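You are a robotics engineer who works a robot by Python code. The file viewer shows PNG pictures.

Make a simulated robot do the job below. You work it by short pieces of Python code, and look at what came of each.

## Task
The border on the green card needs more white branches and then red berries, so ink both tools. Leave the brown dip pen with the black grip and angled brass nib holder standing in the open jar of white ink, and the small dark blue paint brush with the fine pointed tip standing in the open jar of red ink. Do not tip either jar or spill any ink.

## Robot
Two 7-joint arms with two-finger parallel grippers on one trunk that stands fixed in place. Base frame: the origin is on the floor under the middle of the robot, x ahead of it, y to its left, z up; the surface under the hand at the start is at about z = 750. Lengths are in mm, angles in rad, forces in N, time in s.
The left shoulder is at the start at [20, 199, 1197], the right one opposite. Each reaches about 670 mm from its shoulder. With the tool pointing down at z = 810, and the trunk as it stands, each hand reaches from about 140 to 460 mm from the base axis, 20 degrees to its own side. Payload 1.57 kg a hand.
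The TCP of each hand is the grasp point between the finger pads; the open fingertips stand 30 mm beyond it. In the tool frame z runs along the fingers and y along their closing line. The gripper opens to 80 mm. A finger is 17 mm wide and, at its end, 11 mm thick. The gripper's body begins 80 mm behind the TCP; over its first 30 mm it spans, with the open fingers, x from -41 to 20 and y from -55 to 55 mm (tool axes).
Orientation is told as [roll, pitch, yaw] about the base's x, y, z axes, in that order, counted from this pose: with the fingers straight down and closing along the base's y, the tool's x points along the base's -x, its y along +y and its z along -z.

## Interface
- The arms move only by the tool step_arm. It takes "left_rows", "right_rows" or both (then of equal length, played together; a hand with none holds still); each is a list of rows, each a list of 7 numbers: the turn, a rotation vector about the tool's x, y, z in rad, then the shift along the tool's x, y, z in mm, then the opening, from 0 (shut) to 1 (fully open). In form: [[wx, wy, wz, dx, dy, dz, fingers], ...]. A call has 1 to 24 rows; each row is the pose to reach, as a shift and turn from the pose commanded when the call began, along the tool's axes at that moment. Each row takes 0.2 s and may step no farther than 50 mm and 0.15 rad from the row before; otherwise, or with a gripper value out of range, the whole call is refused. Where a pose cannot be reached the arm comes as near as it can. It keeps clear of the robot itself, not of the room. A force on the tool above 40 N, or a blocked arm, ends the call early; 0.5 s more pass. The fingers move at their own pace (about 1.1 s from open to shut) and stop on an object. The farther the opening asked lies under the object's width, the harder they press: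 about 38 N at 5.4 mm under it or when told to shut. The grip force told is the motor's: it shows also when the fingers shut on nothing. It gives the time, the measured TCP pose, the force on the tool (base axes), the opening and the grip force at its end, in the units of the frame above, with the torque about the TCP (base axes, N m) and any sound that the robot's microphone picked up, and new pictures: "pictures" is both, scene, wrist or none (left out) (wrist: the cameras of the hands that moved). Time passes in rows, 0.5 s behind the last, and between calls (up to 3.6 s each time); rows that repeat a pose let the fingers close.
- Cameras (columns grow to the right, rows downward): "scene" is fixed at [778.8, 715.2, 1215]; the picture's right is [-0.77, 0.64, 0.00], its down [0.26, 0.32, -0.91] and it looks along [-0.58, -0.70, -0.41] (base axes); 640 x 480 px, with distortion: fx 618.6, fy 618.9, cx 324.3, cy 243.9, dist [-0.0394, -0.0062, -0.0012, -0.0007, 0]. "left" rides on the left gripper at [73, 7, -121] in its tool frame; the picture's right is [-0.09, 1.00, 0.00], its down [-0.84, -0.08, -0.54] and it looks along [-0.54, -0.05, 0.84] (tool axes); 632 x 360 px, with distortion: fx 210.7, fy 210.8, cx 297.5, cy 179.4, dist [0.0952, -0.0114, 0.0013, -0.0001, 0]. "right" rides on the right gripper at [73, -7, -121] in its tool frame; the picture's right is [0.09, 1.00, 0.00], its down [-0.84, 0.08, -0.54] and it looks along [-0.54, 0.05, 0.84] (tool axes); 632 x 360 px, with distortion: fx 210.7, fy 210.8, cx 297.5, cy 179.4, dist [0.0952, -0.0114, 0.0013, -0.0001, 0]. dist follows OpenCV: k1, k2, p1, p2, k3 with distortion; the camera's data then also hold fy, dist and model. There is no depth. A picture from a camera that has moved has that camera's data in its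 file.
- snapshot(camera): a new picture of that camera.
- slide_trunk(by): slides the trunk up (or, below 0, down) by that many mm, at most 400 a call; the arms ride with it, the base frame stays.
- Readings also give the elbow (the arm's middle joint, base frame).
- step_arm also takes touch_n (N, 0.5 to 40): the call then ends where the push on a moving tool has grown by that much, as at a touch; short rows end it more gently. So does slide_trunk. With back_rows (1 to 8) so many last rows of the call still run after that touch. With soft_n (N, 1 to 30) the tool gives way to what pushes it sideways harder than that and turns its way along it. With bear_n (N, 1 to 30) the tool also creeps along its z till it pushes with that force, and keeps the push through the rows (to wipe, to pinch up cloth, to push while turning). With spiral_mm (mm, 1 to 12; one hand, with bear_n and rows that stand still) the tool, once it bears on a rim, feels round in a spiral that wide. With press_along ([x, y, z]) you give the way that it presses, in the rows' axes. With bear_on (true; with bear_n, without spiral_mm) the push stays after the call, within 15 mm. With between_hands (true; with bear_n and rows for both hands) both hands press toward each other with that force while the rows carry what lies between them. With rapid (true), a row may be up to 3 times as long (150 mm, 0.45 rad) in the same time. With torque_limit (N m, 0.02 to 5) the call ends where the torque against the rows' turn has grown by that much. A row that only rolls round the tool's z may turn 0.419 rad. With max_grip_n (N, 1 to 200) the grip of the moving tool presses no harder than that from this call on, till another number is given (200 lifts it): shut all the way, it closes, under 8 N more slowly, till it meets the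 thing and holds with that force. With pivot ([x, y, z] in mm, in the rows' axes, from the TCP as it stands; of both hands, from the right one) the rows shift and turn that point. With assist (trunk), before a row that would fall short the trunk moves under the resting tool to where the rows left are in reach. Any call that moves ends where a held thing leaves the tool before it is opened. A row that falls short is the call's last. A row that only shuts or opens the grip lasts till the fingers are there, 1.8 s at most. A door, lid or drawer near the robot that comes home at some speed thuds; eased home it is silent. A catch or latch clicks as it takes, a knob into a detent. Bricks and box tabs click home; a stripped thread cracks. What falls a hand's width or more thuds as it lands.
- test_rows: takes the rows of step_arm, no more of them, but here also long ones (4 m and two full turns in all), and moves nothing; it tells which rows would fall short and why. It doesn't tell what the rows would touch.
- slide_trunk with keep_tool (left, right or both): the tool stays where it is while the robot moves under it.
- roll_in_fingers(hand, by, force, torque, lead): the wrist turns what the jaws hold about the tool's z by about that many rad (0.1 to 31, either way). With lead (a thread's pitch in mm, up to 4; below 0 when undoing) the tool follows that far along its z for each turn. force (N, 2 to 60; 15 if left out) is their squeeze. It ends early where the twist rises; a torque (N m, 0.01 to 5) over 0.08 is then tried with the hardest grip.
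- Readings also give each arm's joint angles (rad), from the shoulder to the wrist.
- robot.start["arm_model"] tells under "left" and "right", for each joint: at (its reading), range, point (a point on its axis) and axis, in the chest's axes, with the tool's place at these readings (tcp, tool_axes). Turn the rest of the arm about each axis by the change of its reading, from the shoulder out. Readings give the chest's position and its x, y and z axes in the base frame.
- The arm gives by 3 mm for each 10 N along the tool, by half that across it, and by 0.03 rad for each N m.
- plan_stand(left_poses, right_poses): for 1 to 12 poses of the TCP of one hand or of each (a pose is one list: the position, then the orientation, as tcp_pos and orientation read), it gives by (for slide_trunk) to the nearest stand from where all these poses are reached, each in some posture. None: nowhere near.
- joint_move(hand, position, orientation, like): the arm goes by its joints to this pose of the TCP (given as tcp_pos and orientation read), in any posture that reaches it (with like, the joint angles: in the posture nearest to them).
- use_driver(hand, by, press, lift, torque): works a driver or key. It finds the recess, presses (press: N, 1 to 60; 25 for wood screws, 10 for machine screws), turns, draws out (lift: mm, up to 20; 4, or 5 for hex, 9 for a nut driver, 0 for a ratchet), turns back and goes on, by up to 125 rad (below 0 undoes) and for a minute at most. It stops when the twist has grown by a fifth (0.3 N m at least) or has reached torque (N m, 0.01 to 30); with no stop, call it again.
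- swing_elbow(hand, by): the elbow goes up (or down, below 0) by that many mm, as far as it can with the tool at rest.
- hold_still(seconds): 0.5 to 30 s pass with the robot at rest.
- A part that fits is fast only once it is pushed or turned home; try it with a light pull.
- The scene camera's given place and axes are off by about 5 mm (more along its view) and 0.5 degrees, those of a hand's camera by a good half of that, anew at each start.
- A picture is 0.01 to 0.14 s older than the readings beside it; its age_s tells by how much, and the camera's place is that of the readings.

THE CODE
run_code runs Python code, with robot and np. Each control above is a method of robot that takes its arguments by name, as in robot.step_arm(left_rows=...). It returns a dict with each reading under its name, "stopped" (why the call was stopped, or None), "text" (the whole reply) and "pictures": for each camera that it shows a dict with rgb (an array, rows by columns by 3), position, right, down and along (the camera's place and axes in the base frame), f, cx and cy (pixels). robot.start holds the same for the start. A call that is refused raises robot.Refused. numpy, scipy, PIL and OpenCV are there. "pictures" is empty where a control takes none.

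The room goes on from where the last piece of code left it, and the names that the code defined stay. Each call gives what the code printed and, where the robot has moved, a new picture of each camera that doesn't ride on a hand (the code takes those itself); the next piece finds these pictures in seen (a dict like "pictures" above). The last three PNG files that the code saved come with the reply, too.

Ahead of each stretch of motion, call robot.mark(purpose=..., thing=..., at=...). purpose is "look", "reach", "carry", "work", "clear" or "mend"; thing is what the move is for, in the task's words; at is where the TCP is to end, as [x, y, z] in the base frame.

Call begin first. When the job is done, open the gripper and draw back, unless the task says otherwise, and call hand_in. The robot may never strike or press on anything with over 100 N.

Request:
begin()

```text
The code runs in /workdir/runs/start0.
t: 0.0
left_tcp_pos: [263.3, 337.4, 1022.6]
left_orientation: [0.002, 0.001, 0.0]
left_ft_force: [0.6, -0.6, -0.3]
left_torque: [-0.01, -0.02, -0.01]
left_finger_gap: 80.1
left_gripper_force: 0.1
left_joint angles: [0.559, 1.333, -0.276, 2.063, 1.527, -1.925, 0.581]
left_elbow: [76.0, 429.7, 1157.3]
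right_tcp_pos: [349.1, 9.3, 1008.8]
right_orientation: [0.001, 0.0, 0.0]
right_ft_force: [-0.6, 0.6, -0.1]
right_torque: [0.01, 0.03, 0.03]
right_finger_gap: 80.1
right_gripper_force: 0.1
right_joint angles: [1.501, 0.079, -1.386, 1.368, -1.676, 1.733, -1.866]
right_elbow: [262.1, -190.4, 1186.7]
trunk travel left (down, up): [-572.0, 668.0]
chest position: [-0.6, 0.2, 1198.4]
chest axes: [[1.0, 0.0, 0.0], [0.0, 1.0, 0.0], [0.0, 0.0, 1.0]]
at 0 s; pictures: scene
```

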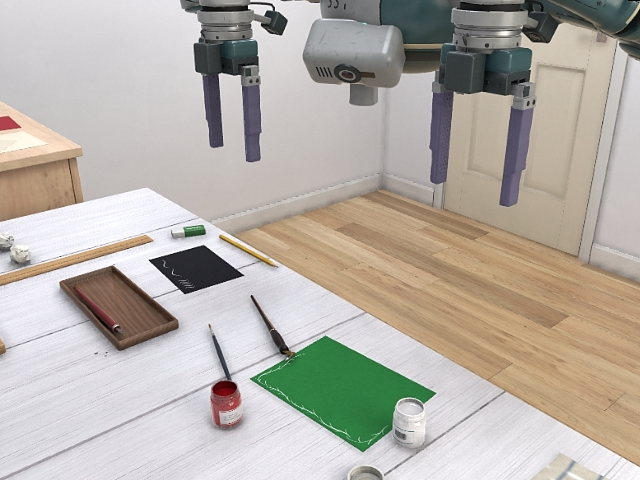

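```python
from PIL import Image
import cv2
print(robot.start.keys())
print(robot.start['arm_model'])
P={}
for c in ['scene','left','right']:
    r=robot.snapshot(camera=c)
    p=r['pictures'][c]; P[c]=p
    print(c,{k:v for k,v in p.items() if k!='rgb'})
    im=Image.fromarray(p['rgb']); im.resize((im.width*2,im.height*2),Image.LANCZOS).save(f'{c}0.png')
```

```text
dict_keys(['stopped', 'text', 't', 'left_tcp_pos', 'left_orientation', 'left_ft_force', 'left_torque', 'left_finger_gap', 'left_gripper_force', 'left_joint angles', 'left_elbow', 'right_tcp_pos', 'right_orientation', 'right_ft_force', 'right_torque', 'right_finger_gap', 'right_gripper_force', 'right_joint angles', 'right_elbow', 'trunk travel left (down, up)', 'chest position', 'chest axes', 'pictures', 'arm_model'])
{'left': {'at': [0.5592, 1.33361, -0.27576, 2.06211, 1.52769, -1.92457, 0.58172], 'range': [[-1.15192, 2.96706], [-0.40143, 2.56563], [-2.56563, 2.56563], [0.03491, 2.51327], [-2.86234, 2.86234], [-2.00713, 2.00713], [-3.00197, 3.00197]], 'point': [[20.0, 137.8, 0.0], [20.0, 198.9, 0.0], [28.9, 268.7, -14.3], [74.9, 429.8, -40.2], [145.0, 415.0, -16.8], [262.7, 337.7, 35.2], [262.7, 337.7, -19.8]], 'axis': [[0.0, -1.0, 0.0], [0.8477, 0.0, 0.5305], [-0.1247, -0.972, 0.1992], [0.2654, -0.2262, -0.9372], [-0.7841, 0.515, -0.3463], [-0.549, -0.8358, 0.0002], [0.0002, 0.0001, 1.0]], 'slides': [False, False, False, False, False, False, False], 'tcp': [262.7, 337.7, -174.8], 'tool_axes': [[-1.0, -0.0005, 0.0002], [-0.0005, 1.0, -0.0001], [-0.0002, -0.0001, -1.0]]}, 'right': {'at': [1.50186, 0.07837, -1.38544, 1.36869, -1.67534, 1.73241, -1.86611], 'range': [[-1.15192, 2.96706], [-0.40143, 2.56563], [-2.56563, 2.56563], [0.03491, 2.51327], [-2.86234, 2.86234], [-2.00713, 2.00713], [-3.00197, 3.00197]],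 'point': [[20.0, -137.8, 0.0], [20.0, -198.9, 0.0], [91.4, -204.6, -4.9], [260.2, -192.0, -11.8], [305.6, -132.4, -3.1], [348.7, 9.3, 21.1], [348.7, 9.3, -33.9]], 'axis': [[0.0, -1.0, 0.0], [-0.0689, 0.0, -0.9976], [0.9946, -0.0783, -0.0687], [0.0534, -0.1837, 0.9815], [0.2872, 0.9442, 0.1611], [-0.9567, 0.291, 0.0001], [-0.0001, 0.0001, -1.0]], 'slides': [False, False, False, False, False, False, False], 'tcp': [348.7, 9.4, -188.9], 'tool_axes': [[-1.0, 0.0001, 0.0001], [0.0001, 1.0, 0.0001], [-0.0001, 0.0001, -1.0]]}}
scene {'position': array([ 778.8,  715.2, 1215. ]), 'right': array([-0.768 ,  0.6405,  0.    ]), 'down': array([ 0.2641,  0.3167, -0.911 ]), 'along': array([-0.5835, -0.6996, -0.4124]), 'f': 618.6, 'cx': 324.3, 'cy': 243.9, 'fy': 618.9, 'dist': array([-0.0394, -0.0062, -0.0012, -0.0007,  0.    ]), 'model': 'radial', 'age_s': 0.104}
left {'position': array([ 190.3,  344.3, 1144.7]), 'right': array([0.0921, 0.9958, 0.0015]), 'down': array([ 0.8366, -0.0782,  0.5422]), 'along': array([ 0.54  , -0.0487, -0.8403]), 'f': 210.7, 'cx': 297.5, 'cy': 179.4, 'fy': 210.8, 'dist': array([ 0.0952, -0.0114,  0.0013, -0.0001,  0.    ]), 'model': 'radial', 'age_s': 0.087}
right {'position': array([ 276. ,    1.7, 1129.9]), 'right': array([-9.070e-02,  9.959e-01, -7.000e-04]), 'down': array([0.8371, 0.0767, 0.5416]), 'along': array([ 0.5395,  0.0486, -0.8406]), 'f': 210.7, 'cx': 297.5, 'cy': 179.4, 'fy': 210.8, 'dist': array([ 0.0952, -0.0114,  0.0013, -0.0001,  0.    ]), 'model': 'radial', 'age_s': 0.112}
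at 0 s; pictures: scene0.png, left0.png, right0.png
```

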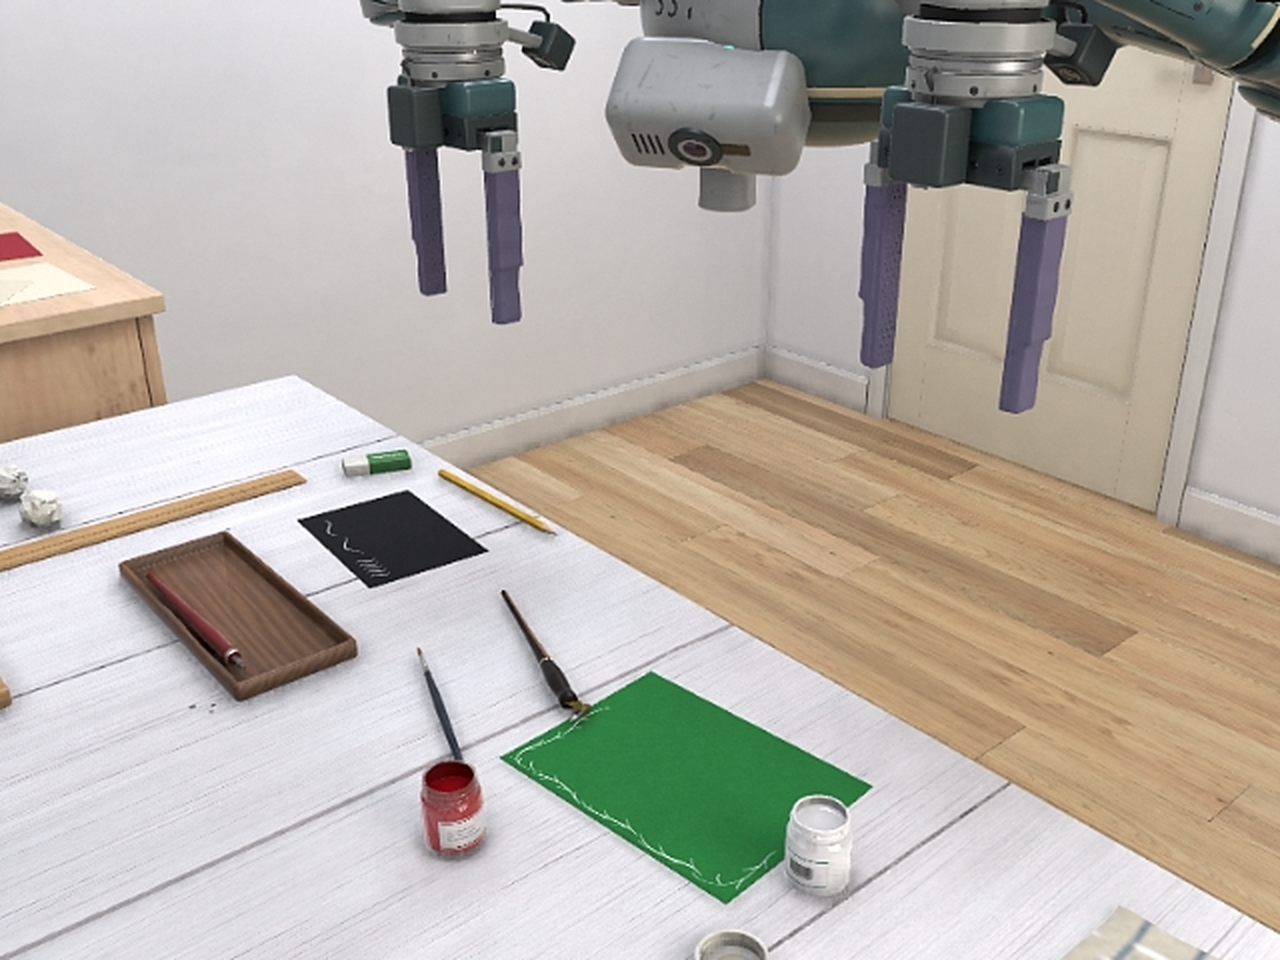

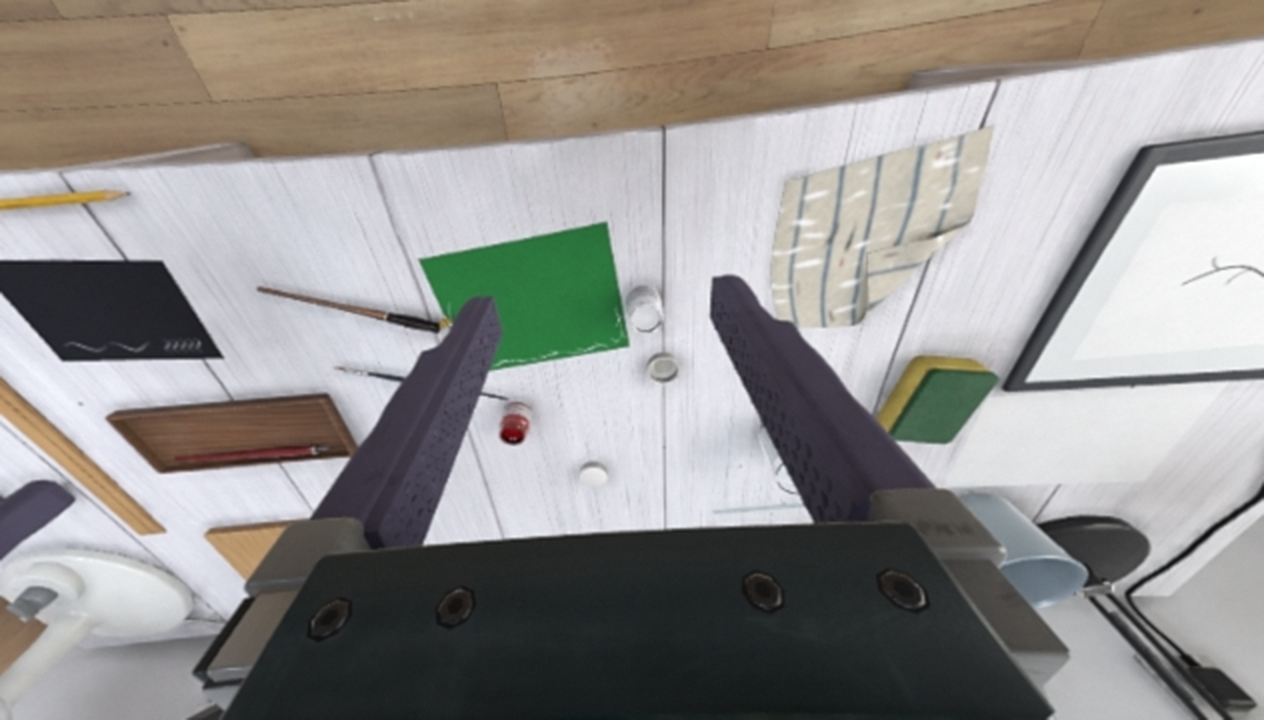

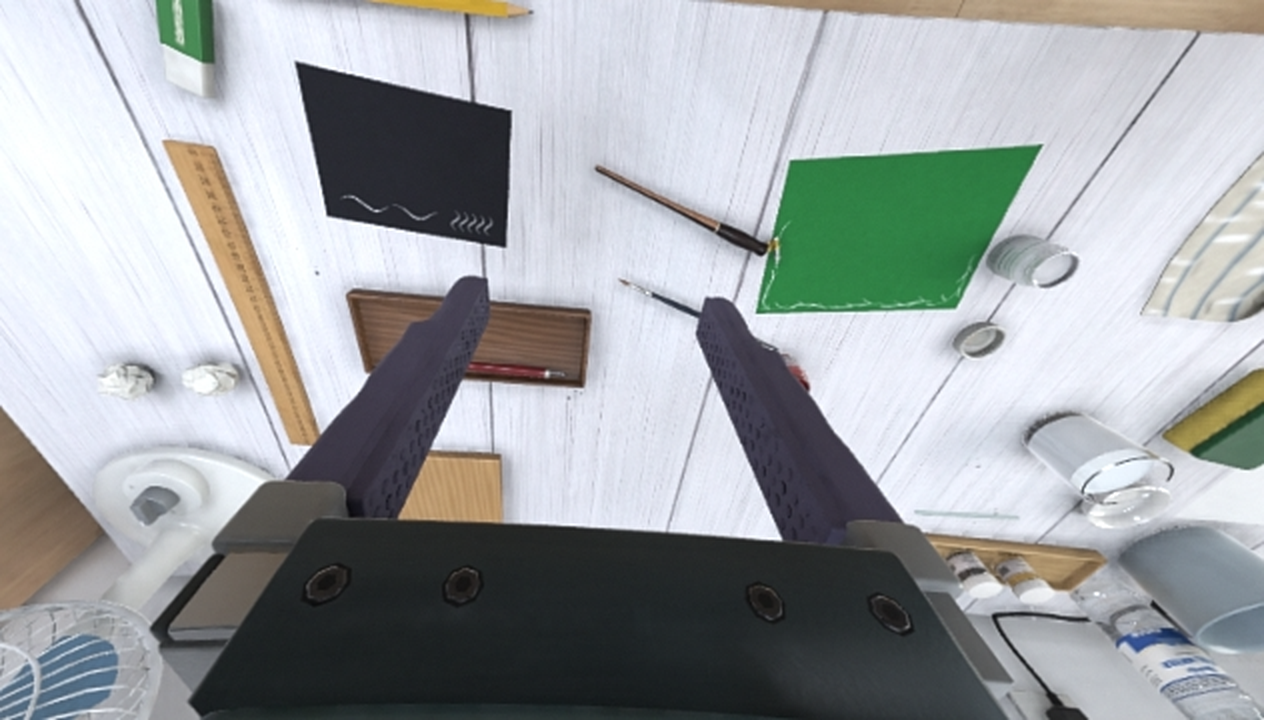

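```python
from scipy.spatial.transform import Rotation as Rot
def K(p): return np.array([[p['f'],0,p['cx']],[0,p.get('fy',p['f']),p['cy']],[0,0,1.]])
def Rc(p): return np.array([p['right'],p['down'],p['along']]).T
def ray(p,u,v):
    x=cv2.undistortPointsIter(np.array([[[u,v]]],float),K(p),np.array(p['dist'],float),None,None,(3,100,1e-9))[0,0]
    d=Rc(p)@np.array([x[0],x[1],1.]); return np.array(p['position'],float),d/np.linalg.norm(d)
def onz(p,u,v,z):
    o,d=ray(p,u,v); return o+d*(z-o[2])/d[2]
def proj(p,X):
    X=np.atleast_2d(np.array(X,float)); c=(X-p['position'])@np.linalg.inv(Rc(p)).T
    return cv2.projectPoints(c,np.zeros(3),np.zeros(3),K(p),np.array(p['dist'],float))[0][:,0]
def tri(obs):
    A=np.zeros((3,3));b=np.zeros(3);rs=[]
    for p,u,v in obs:
        o,d=ray(p,u,v);M=np.eye(3)-np.outer(d,d);A+=M;b+=M@o;rs.append((o,M))
    X=np.linalg.solve(A,b); return X,[round(float(np.linalg.norm(M@(X-o))),1) for o,M in rs]
from PIL import ImageDraw
def crop(p,x0,y0,x1,y1,s,name,pts=None,grid=10):
    im=Image.fromarray(p['rgb']).crop((x0,y0,x1,y1)).resize(((x1-x0)*s,(y1-y0)*s),Image.BICUBIC)
    d=ImageDraw.Draw(im)
    for x in range(-(-x0//grid)*grid,x1,grid):
        X=(x-x0+.5)*s; d.line([X,0,X,8],fill=(255,0,0)); d.text((X+2,8),str(x),fill=(255,0,0))
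    for y in range(-(-y0//grid)*grid,y1,grid):
        Y=(y-y0+.5)*s; d.line([0,Y,8,Y],fill=(255,0,0)); d.text((10,Y-4),str(y),fill=(255,0,0))
    if pts is not None:
        for u,v in pts:
            X=(u-x0+.5)*s;Y=(v-y0+.5)*s; d.ellipse([X-1.5,Y-1.5,X+1.5,Y+1.5],fill=(0,200,255))
    im.save(name)
crop(P['scene'],190,285,330,440,7,'a.png')
crop(P['right'],285,70,425,200,8,'b.png')
crop(P['left'],120,120,350,250,6,'c.png')
```

```text
at 0 s; pictures: a.png, b.png, c.png
```

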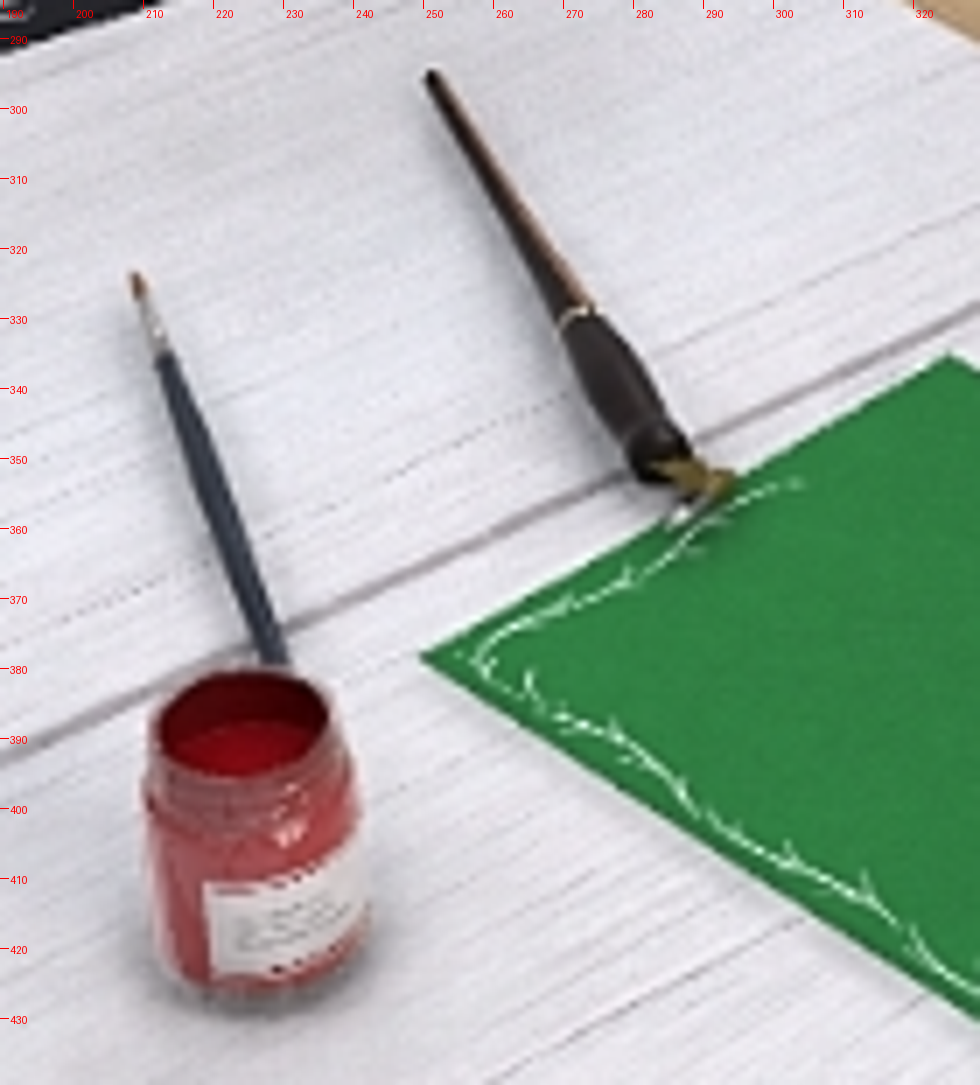

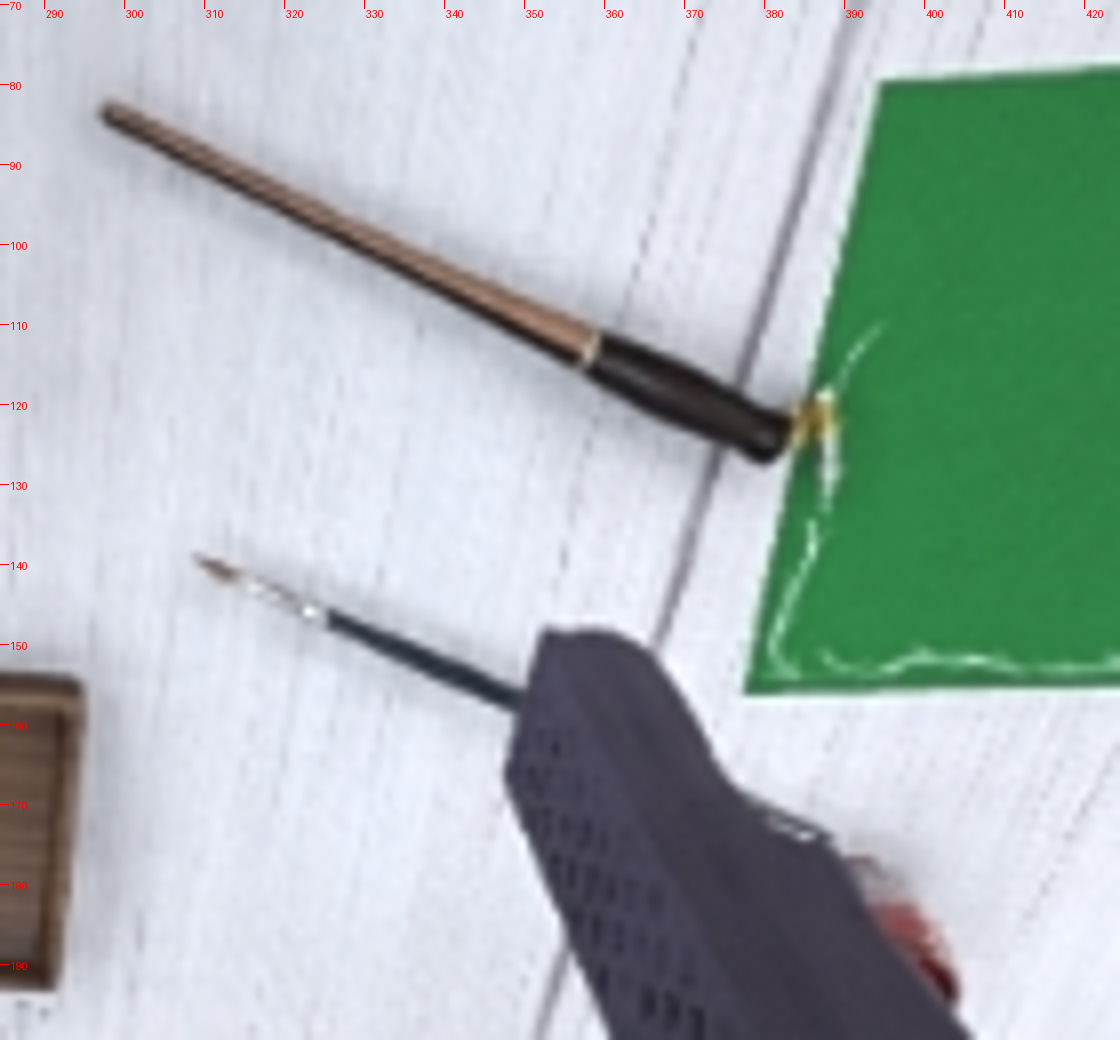

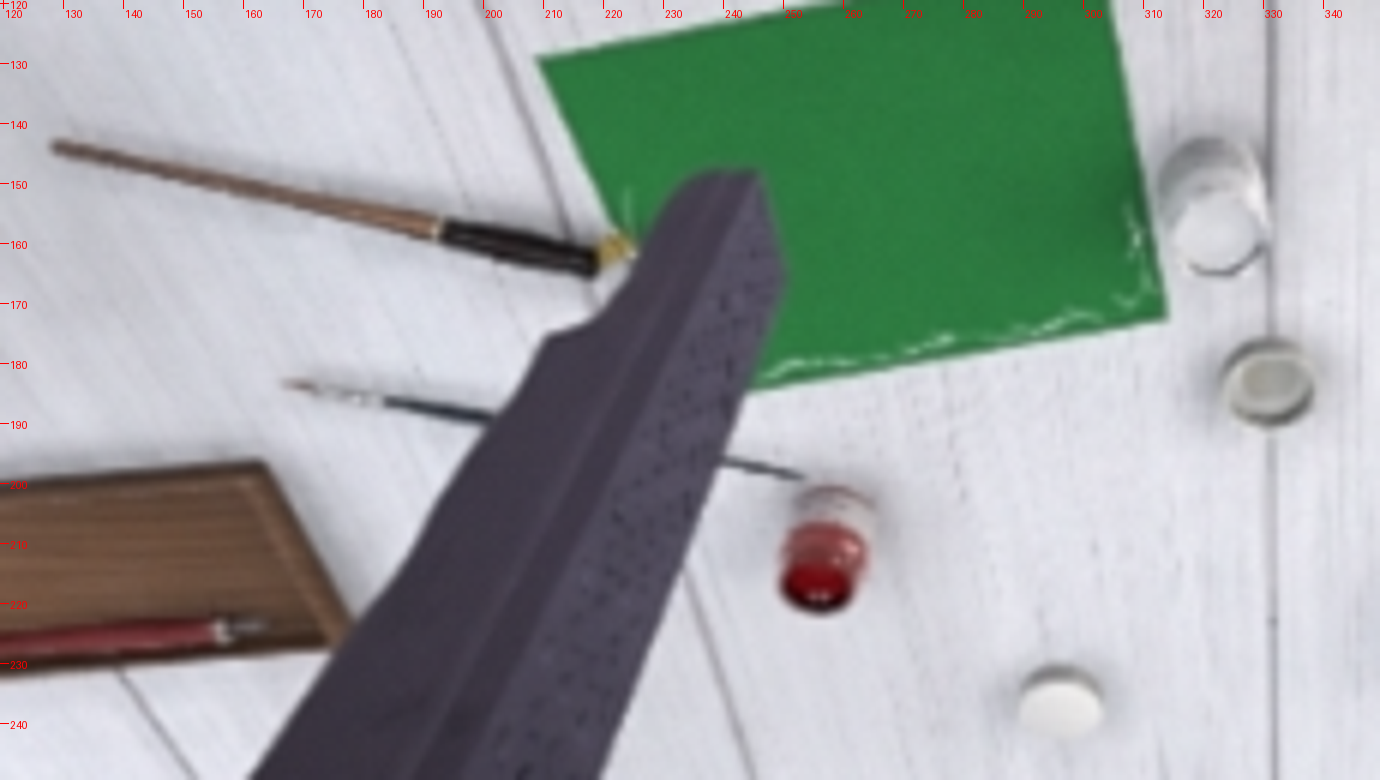

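```python
S,L,Rr=P['scene'],P['left'],P['right']
pts={
'card1':[(S,325,335),(L,208.8,129.2),(Rr,394.3,79.6)],
'card2':[(S,249.3,378.3),(Rr,377.5,156)],
'card3':[(S,362.5,451.5),(L,314,172.5),(Rr,478.5,153.7)],
'card4':[(S,436.5,393),(L,303.3,110.7),(Rr,521,71.7)],
'pen_tail':[(S,251,294.8),(L,128,143.7),(Rr,297.3,83.2)],
'pen_ring':[(S,272,329.8),(L,192.5,157.6),(Rr,358.3,113.2)],
'pen_front':[(S,284.5,350.5),(L,219,163.2),(Rr,381.8,124.6)],
'br_tip':[(S,208.5,323.3),(L,166.5,183.2),(Rr,308.7,139)],
'br_fer':[(S,213,335),(L,183.7,186.4),(Rr,325.4,146.6)],
'red_mouth':[(S,224.3,388),(L,255.7,217.3)],
'white_mouth':[(S,409.7,406.5),(L,322.6,158.3),(Rr,527,134)],
}
X={}
for k,o in pts.items():
    X[k],e=tri(o); print(k,X[k].round(1),e,[onz(p,u,v,750 if 'card' in k else X[k][2]).round(1)[:2].tolist() for p,u,v in o])
print('brush tail',onz(L,253.5,198.7,752))
crop(S,380,385,440,460,12,'a.png')
crop(Rr,485,105,550,155,14,'b.png')
crop(S,265,335,310,370,22,'c.png')
```

```text
card1 [316.  162.  749.5] [1.4, 1.9, 1.3] [[314.8, 160.5], [315.3, 164.3], [316.5, 160.6]]
card2 [450.1 176.1 750.4] [0.4, 0.4] [[449.5, 175.9], [450.6, 176.0]]
card3 [429.8 358.5 750.4] [0.8, 0.7, 1.2] [[428.6, 358.0], [429.5, 358.9], [431.0, 358.1]]
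card4 [296.  344.1 749.6] [1.5, 1.6, 2.0] [[294.3, 343.3], [296.1, 345.8], [296.6, 341.2]]
pen_tail [332.7   6.3 752.5] [1.3, 1.5, 0.4] [[332.1, 4.0], [331.5, 8.1], [333.1, 6.3]]
pen_ring [369.6 115.1 757.2] [1.9, 2.1, 0.6] [[369.6, 112.4], [367.7, 116.8], [370.1, 115.5]]
pen_front [386.1 162.9 755.8] [0.8, 1.1, 1.1] [[385.0, 162.0], [385.4, 164.0], [386.9, 162.1]]
br_tip [425.6  36.9 752.8] [0.9, 1.3, 0.6] [[424.9, 35.3], [425.3, 38.5], [425.7, 36.3]]
br_fer [437.1  70.  754.4] [1.2, 1.5, 0.4] [[436.8, 68.0], [435.9, 71.6], [437.5, 70.0]]
red_mouth [509.5 221.1 791.1] [0.2, 0.2] [[509.5, 220.7], [509.3, 221.3]]
white_mouth [376.2 373.4 789.8] [1.2, 1.8, 1.6] [[374.9, 371.9], [375.7, 375.1], [376.8, 371.3]]
brush tail [486.59613457 213.92339951 752.        ]
at 0 s; pictures: a.png, b.png, c.png
```

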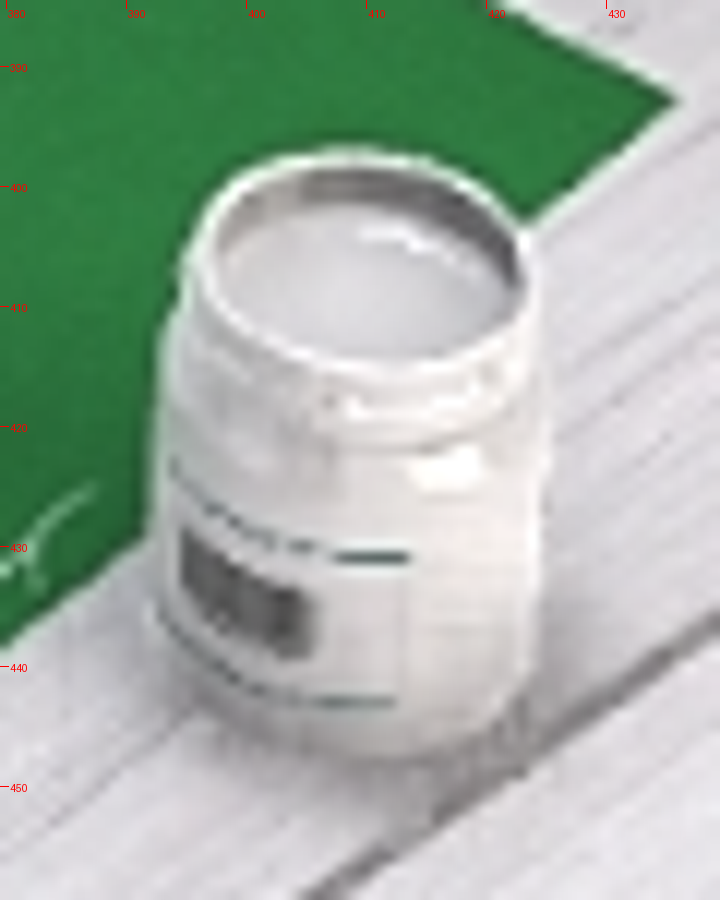

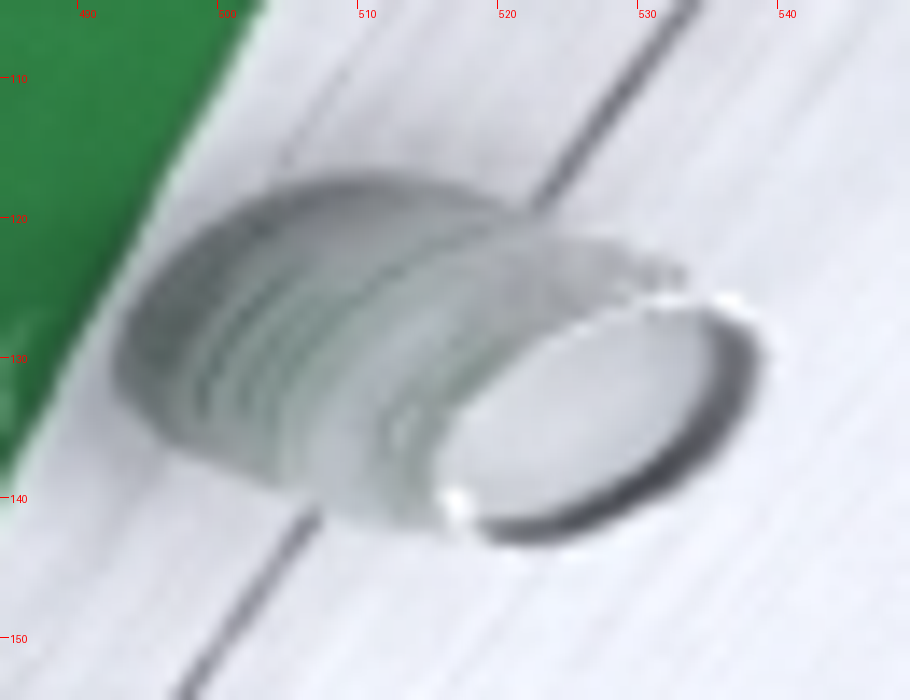

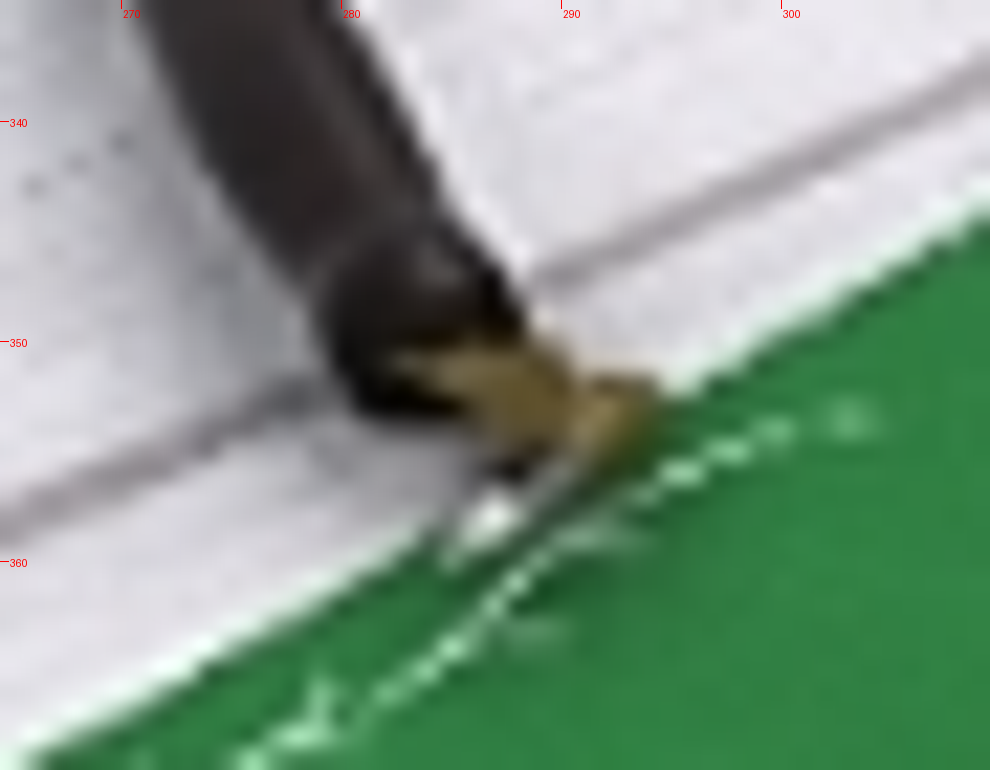

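```python
R0=np.diag([-1.,1,-1]); ez=np.array([0,0,1.])
def o2R(o): return Rot.from_euler('xyz',o).as_matrix()@R0
def R2o(R): return Rot.from_matrix(R@R0.T).as_euler('xyz')
def unit(v): v=np.array(v,float); return v/np.linalg.norm(v)
def toolR(head,tilt):
    # fingers lean by tilt from straight down toward heading; camera (tool x) on the underside/back
    h=np.array([np.cos(head),np.sin(head),0]); z=np.sin(tilt)*h-np.cos(tilt)*ez; x=-np.cos(tilt)*h-np.sin(tilt)*ez
    return np.array([x,np.cross(z,x),z]).T
d2r=np.radians
AM=robot.start['arm_model']
def fk(hand,q,chest):
    m=AM[hand];T=np.eye(4);pts=[]
    for i in range(7):
        p=np.array(m['point'][i]);pts.append(T[:3,:3]@p+T[:3,3]+chest)
        Ri=Rot.from_rotvec(unit(m['axis'][i])*(q[i]-m['at'][i])).as_matrix()
        Ti=np.eye(4);Ti[:3,:3]=Ri;Ti[:3,3]=p-Ri@p;T=T@Ti
    return T[:3,:3]@np.array(m['tool_axes']).T,T[:3,:3]@np.array(m['tcp'])+T[:3,3]+chest,np.array(pts)
from scipy.optimize import least_squares
def ik(hand,R,p,q0,chest):
    rg=np.array(AM[hand]['range'])
    def f(q):
        Rq,pq,_=fk(hand,q,chest); return np.r_[pq-p,300*Rot.from_matrix(Rq@R.T).as_rotvec(),1.0*(q-q0)]
    s=least_squares(f,np.clip(q0,rg[:,0]+1e-3,rg[:,1]-1e-3),bounds=(rg[:,0],rg[:,1])); return s.x,np.linalg.norm(s.fun[:6])
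ap=unit((X['pen_front']-X['pen_tail'])*[1,1,0]); hp=np.arctan2(ap[1],ap[0]); print(np.degrees(hp))
ab=unit((X['br_tip']-np.array([486.6,213,752]))*[1,1,0]); hb=np.arctan2(ab[1],ab[0]); print(np.degrees(hb))
Rg=toolR(hp-np.pi,-d2r(30)); gp=X['pen_ring']-15*ap; 
Ri=toolR(d2r(-35),d2r(60)); 
Rb=toolR(hb+np.pi,0); gb=X['br_tip']-95*ab
Rbi=toolR(d2r(10),d2r(65))
poses=[(Rg,gp-Rg@[-5,0,24]),(Ri,np.array([376,373,900])-Ri@[-5,0,24]),(Ri,np.array([376,373,840])-Ri@[-5,0,24]),(Rb,gb+[0,0,100]),(Rb,gb+[0,0,27]),(Rbi,np.array([535,226,900])-Rbi@[0,0,27]),(Rbi,np.array([535,226,840])-Rbi@[0,0,27])]
print(robot.plan_stand(left_poses=[list(p)+list(R2o(R)) for R,p in poses])['text'])
from scipy.spatial.transform import Slerp
for dz in [-110,-150,-190]:
    ch=np.array([0,0,1197.5+dz]);q=np.array(AM['left']['at']);Rp,pp,_=fk('left',q,ch);print(dz)
    for R,p in poses:
        sl=Slerp([0,1],Rot.from_matrix([Rp,R]));em=0
        for s in np.linspace(0,1,9)[1:]:
            q,e=ik('left',sl(s).as_matrix(),pp+(p-pp)*s,q,ch);em=max(em,e)
        Rp,pp=R,p;pt=fk('left',q,ch)[2]
        print(q.round(2),round(e,1),round(em,1),'elbow',pt[3].round(),'wrist',pt[5].round())
```

```text
71.17677204491535
-109.09829799103386
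by: None
-110
[ 1.23  0.1  -1.64  1.36  0.96 -1.84 -0.62] 0.0 0.0 elbow [ 246.  196. 1006.] wrist [328.  -6. 962.]
[ 1.19  1.74 -1.57  1.62  2.81 -0.67 -1.53] 0.0 0.0 elbow [   7.  439. 1093.] wrist [ 208.  491. 1013.]
[ 2.08  1.69 -2.57  1.52  2.86 -0.64 -1.71] 3.0 3.0 elbow [  18.  438. 1061.] wrist [206. 489. 955.]
[ 1.62  0.21 -1.85  0.81  1.79 -1.41  1.81] 0.0 0.1 elbow [ 259.  225. 1092.] wrist [ 457.  127. 1063.]
[ 1.44  0.13 -1.87  0.64  1.75 -1.28  1.74] 0.0 0.0 elbow [ 257.  206. 1049.] wrist [457. 127. 990.]
[ 1.87  0.68 -2.35  1.87  0.27 -1.07  2.07] 0.0 0.0 elbow [ 215.  335. 1128.] wrist [ 323.  189. 1000.]
[ 1.67  0.62 -2.36  1.74  0.12 -1.07  2.2 ] 0.0 0.0 elbow [ 227.  322. 1089.] wrist [323. 189. 940.]
-150
[ 1.35  0.12 -1.64  1.45  1.08 -1.9  -0.59] 0.0 0.0 elbow [254. 202. 993.] wrist [328.  -6. 962.]
[ 1.33  1.78 -1.52  1.66  2.61 -0.75 -1.28] 0.0 0.0 elbow [  -4.  438. 1055.] wrist [ 208.  491. 1013.]
[ 1.33  1.71 -1.76  1.59  2.86 -0.66 -1.61] 0.0 0.0 elbow [  12.  439. 1044.] wrist [208. 491. 953.]
[ 1.52  0.22 -1.34  0.82  1.38 -1.69  1.82] 0.0 0.0 elbow [ 259.  226. 1041.] wrist [ 457.  127. 1063.]
[ 1.37  0.2  -1.39  0.77  1.33 -1.53  1.79] 0.0 0.0 elbow [ 256.  221. 1005.] wrist [457. 127. 990.]
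[ 1.56  0.87 -1.75  1.92  0.33 -1.19  1.59] 0.0 0.0 elbow [ 194.  365. 1041.] wrist [ 323.  189. 1000.]
[ 1.41  0.82 -1.8   1.83  0.14 -1.14  1.73] 0.0 0.0 elbow [ 198.  357. 1012.] wrist [323. 189. 940.]
-190
[ 1.47  0.13 -1.63  1.5   1.2  -1.94 -0.57] 0.0 0.0 elbow [259. 205. 982.] wrist [328.  -6. 962.]
[ 1.43  1.8  -1.45  1.68  2.47 -0.86 -1.08] 0.0 0.0 elbow [  -8.  438. 1015.] wrist [ 208.  491. 1013.]
[ 1.42  1.77 -1.67  1.65  2.64 -0.72 -1.35] 0.0 0.0 elbow [-1.000e+00  4.390e+02  1.008e+03] wrist [208. 491. 953.]
[ 1.62  0.2  -1.36  0.77  1.45 -1.76  1.8 ] 0.0 0.0 elbow [ 259.  221. 1025.] wrist [ 457.  127. 1063.]
[ 1.47  0.22 -1.4   0.82  1.4  -1.6   1.82] 0.0 0.0 elbow [258. 227. 987.] wrist [457. 127. 990.]
[ 1.67  0.88 -1.73  1.94  0.46 -1.22  1.51] 0.0 0.0 elbow [ 192.  367. 1021.] wrist [ 323.  189. 1000.]
[ 1.52  0.86 -1.79  1.9   0.27 -1.17  1.65] 0.0 0.0 elbow [196. 363. 993.] wrist [323. 189. 940.]
at 0 s; pictures: scene
```

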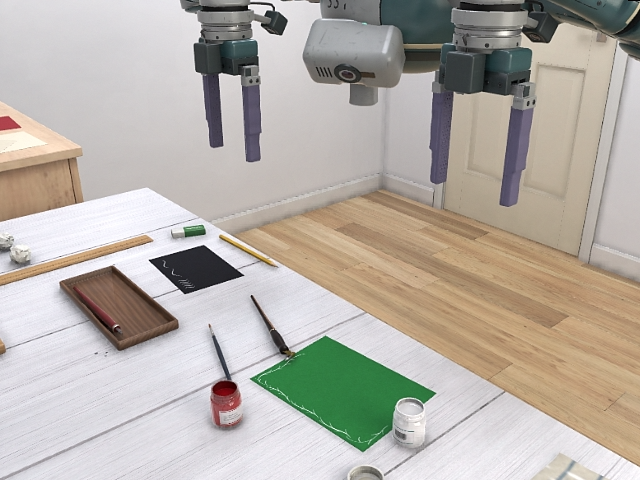

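```python
for R,p in poses:
    print(p.round(),R2o(R).round(2),robot.plan_stand(left_poses=[list(p)+list(R2o(R))])['text'])
print(robot.plan_stand(left_poses=[list(p)+list(R2o(R)) for R,p in poses[1:]])['text'])
```

```text
[362.  94. 780.] [ 0.    0.52 -1.9 ] by: None
[357. 386. 908.] [ 0.   -1.05 -0.61] by: -100.0
[357. 386. 848.] [ 0.   -1.05 -0.61] by: -200.0
[457. 127. 853.] [0.   0.   1.24] by: None
[457. 127. 780.] [0.   0.   1.24] by: None
[511. 222. 911.] [ 0.   -1.13  0.17] by: 0.0
[511. 222. 851.] [ 0.   -1.13  0.17] by: -100.0
by: None
at 0 s; pictures: scene
```

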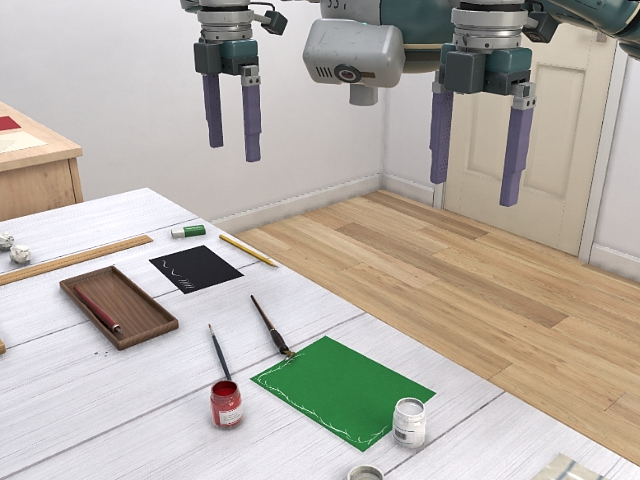

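```python
cmd={h:(o2R([0,0,0]),np.array(AM[h]['tcp'])+[0,0,1197.4]) for h in ['left','right']}
def row(h,R,p,g):
    Rc_,pc=cmd[h]; return list(map(float,np.r_[Rot.from_matrix(Rc_.T@R).as_rotvec(),Rc_.T@(np.array(p)-pc),g]))
Rr_p=(o2R([0,0,0]),np.array([340,-230,1030]))
for R,p in [(Rb,gb+[0,0,200]),(Rg,gp+[0,0,200])]:
    print(robot.test_rows(left_rows=[row('left',R,p,1)])['text'])
    print(robot.test_rows(left_rows=[row('left',*cmd['left'],1),row('left',R,p,1)],right_rows=[row('right',*Rr_p,1)]*2)['text'])
    print('--')
```

```text
every row is in reach
every row is in reach
--
left hand would fall short: row 1 (row 1: the arm would meet the other arm; short by 67.0 mm and 0.506 rad; the last pose is in reach with the trunk moved by 200.0 mm; with assist the robot looks for a place from which the rows are in reach)
every row is in reach
--
at 0 s; pictures: scene
```

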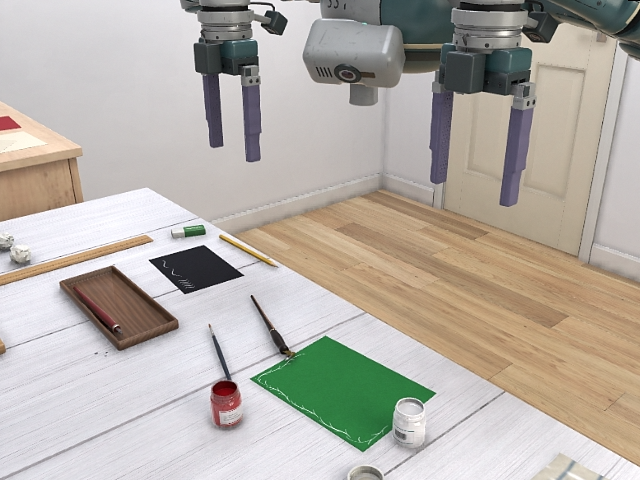

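```python
for dz in [110,130,150,170]:
  for head in [-35,-10]:
    Ri=toolR(d2r(head),d2r(60))
    seq=[cmd['left'],(Rg,poses[0][1]+[0,0,80+dz]),(Rg,poses[0][1]+[0,0,dz]),(Rg,poses[0][1]+[0,0,80+dz]),(Ri,np.array([376,373,900+dz])-Ri@[-5,0,24]),(Ri,np.array([376,373,835+dz])-Ri@[-5,0,24]),(Ri,np.array([376,373,835+dz])-Ri@[-5,0,84])]+[(R,p+[0,0,dz]) for R,p in poses[3:]]
    print(dz,head,robot.test_rows(left_rows=[row('left',R,p,.3) for R,p in seq],right_rows=[row('right',*Rr_p,1)]*len(seq))['text'])
# things near the right hand's parking place
for nm,u,v in [('fan base',90,245),('ruler',95,72),('eraser',95,45),('tray',175,146)]: print(nm,onz(Rr,u,v,750).round())
for nm,u,v in [('glass',535,220),('lid',489,170),('sponge',600,210)]: print(nm,onz(Rr,u,v,750).round())
```

```text
110 -35 left hand would fall short: row 6 (row 6: joint 3, 5 at its end (1 is at the shoulder); short by 9.0 mm and 0.0 rad; another posture of the arm reaches the last pose; with assist the robot looks for a place from which the rows are in reach)
110 -10 every row is in reach
130 -35 every row is in reach
130 -10 every row is in reach
150 -35 every row is in reach
150 -10 every row is in reach
170 -35 left hand would fall short: row 5, 6, 7, 8 (row 5: the arm would meet the robot's body; short by 200.0 mm and 1.379 rad; another posture of the arm reaches the last pose; with assist the robot looks for a place from which the rows are in reach)
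170 -10 left hand would fall short: row 5, 6, 7, 8 (row 5: the arm would meet the robot's body; short by 195.0 mm and 1.536 rad; another posture of the arm reaches the last pose; with assist the robot looks for a place from which the rows are in reach)
fan base [ 755. -464.  750.]
ruler [ 354. -300.  750.]
eraser [ 318. -285.  750.]
tray [ 466. -214.  750.]
glass [578. 557. 750.]
lid [463. 396. 750.]
sponge [537. 655. 750.]
at 0 s; pictures: scene
```

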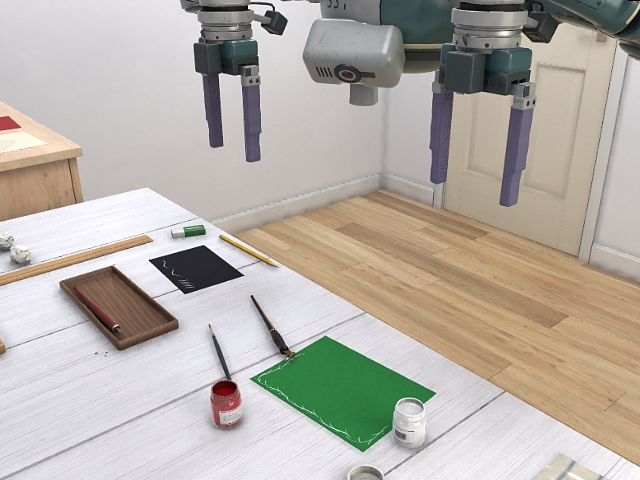

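```python
robot.mark(purpose='reach',thing='brown dip pen',at=[362,94,780])
r=robot.slide_trunk(by=-120);print(r['text'])
P1={c:robot.snapshot(camera=c)['pictures'][c] for c in ['scene','left','right']}
for c in ['left','right']:
    p=P1[c];print(c,{k:v for k,v in p.items() if k!='rgb'})
    im=Image.fromarray(p['rgb']); im.resize((im.width*2,im.height*2),Image.LANCZOS).save(f'{c}1.png')
u,v=proj(P1['right'],X['pen_front'])[0].astype(int);crop(P1['right'],u-25,v-25,u+30,v+25,18,'a.png')
```

```text
t: 2.1
left_tcp_pos: [263.6, 337.6, 902.9]
left_orientation: [0.002, 0.001, 0.0]
left_ft_force: [-0.2, -0.4, 0.8]
left_torque: [-0.04, -0.01, 0.04]
left_finger_gap: 80.1
left_gripper_force: 0.0
left_joint angles: [0.55, 1.328, -0.265, 2.061, 1.522, -1.927, 0.579]
left_elbow: [75.4, 432.1, 1034.4]
right_tcp_pos: [348.3, 9.1, 888.6]
right_orientation: [0.001, 0.0, 0.0]
right_ft_force: [-0.4, -0.2, -0.4]
right_torque: [0.0, 0.02, 0.05]
right_finger_gap: 80.1
right_gripper_force: 0.0
right_joint angles: [1.499, 0.079, -1.386, 1.37, -1.677, 1.731, -1.866]
right_elbow: [258.1, -191.9, 1068.2]
trunk travel left (down, up): [-452.0, 788.0]
chest position: [-1.2, 0.3, 1078.1]
chest axes: [[1.0, 0.0, 0.0], [0.0, 1.0, 0.0], [0.0, 0.0, 1.0]]
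left {'position': array([ 190.4,  344.5, 1024.3]), 'right': array([ 9.210e-02,  9.957e-01, -2.000e-04]), 'down': array([ 0.8362, -0.0771,  0.543 ]), 'along': array([ 0.5406, -0.0502, -0.8398]), 'f': 210.7, 'cx': 297.5, 'cy': 179.4, 'fy': 210.8, 'dist': array([ 0.0952, -0.0114,  0.0013, -0.0001,  0.    ]), 'model': 'radial', 'age_s': 0.084}
right {'position': array([ 275.9,    1.5, 1012. ]), 'right': array([-9.200e-02,  9.958e-01, -6.000e-04]), 'down': array([0.8358, 0.0776, 0.5436]), 'along': array([ 0.5413,  0.0495, -0.8394]), 'f': 210.7, 'cx': 297.5, 'cy': 179.4, 'fy': 210.8, 'dist': array([ 0.0952, -0.0114,  0.0013, -0.0001,  0.    ]), 'model': 'radial', 'age_s': 0.11}
at 2 s; pictures: scene, left1.png, right1.png, a.png
```

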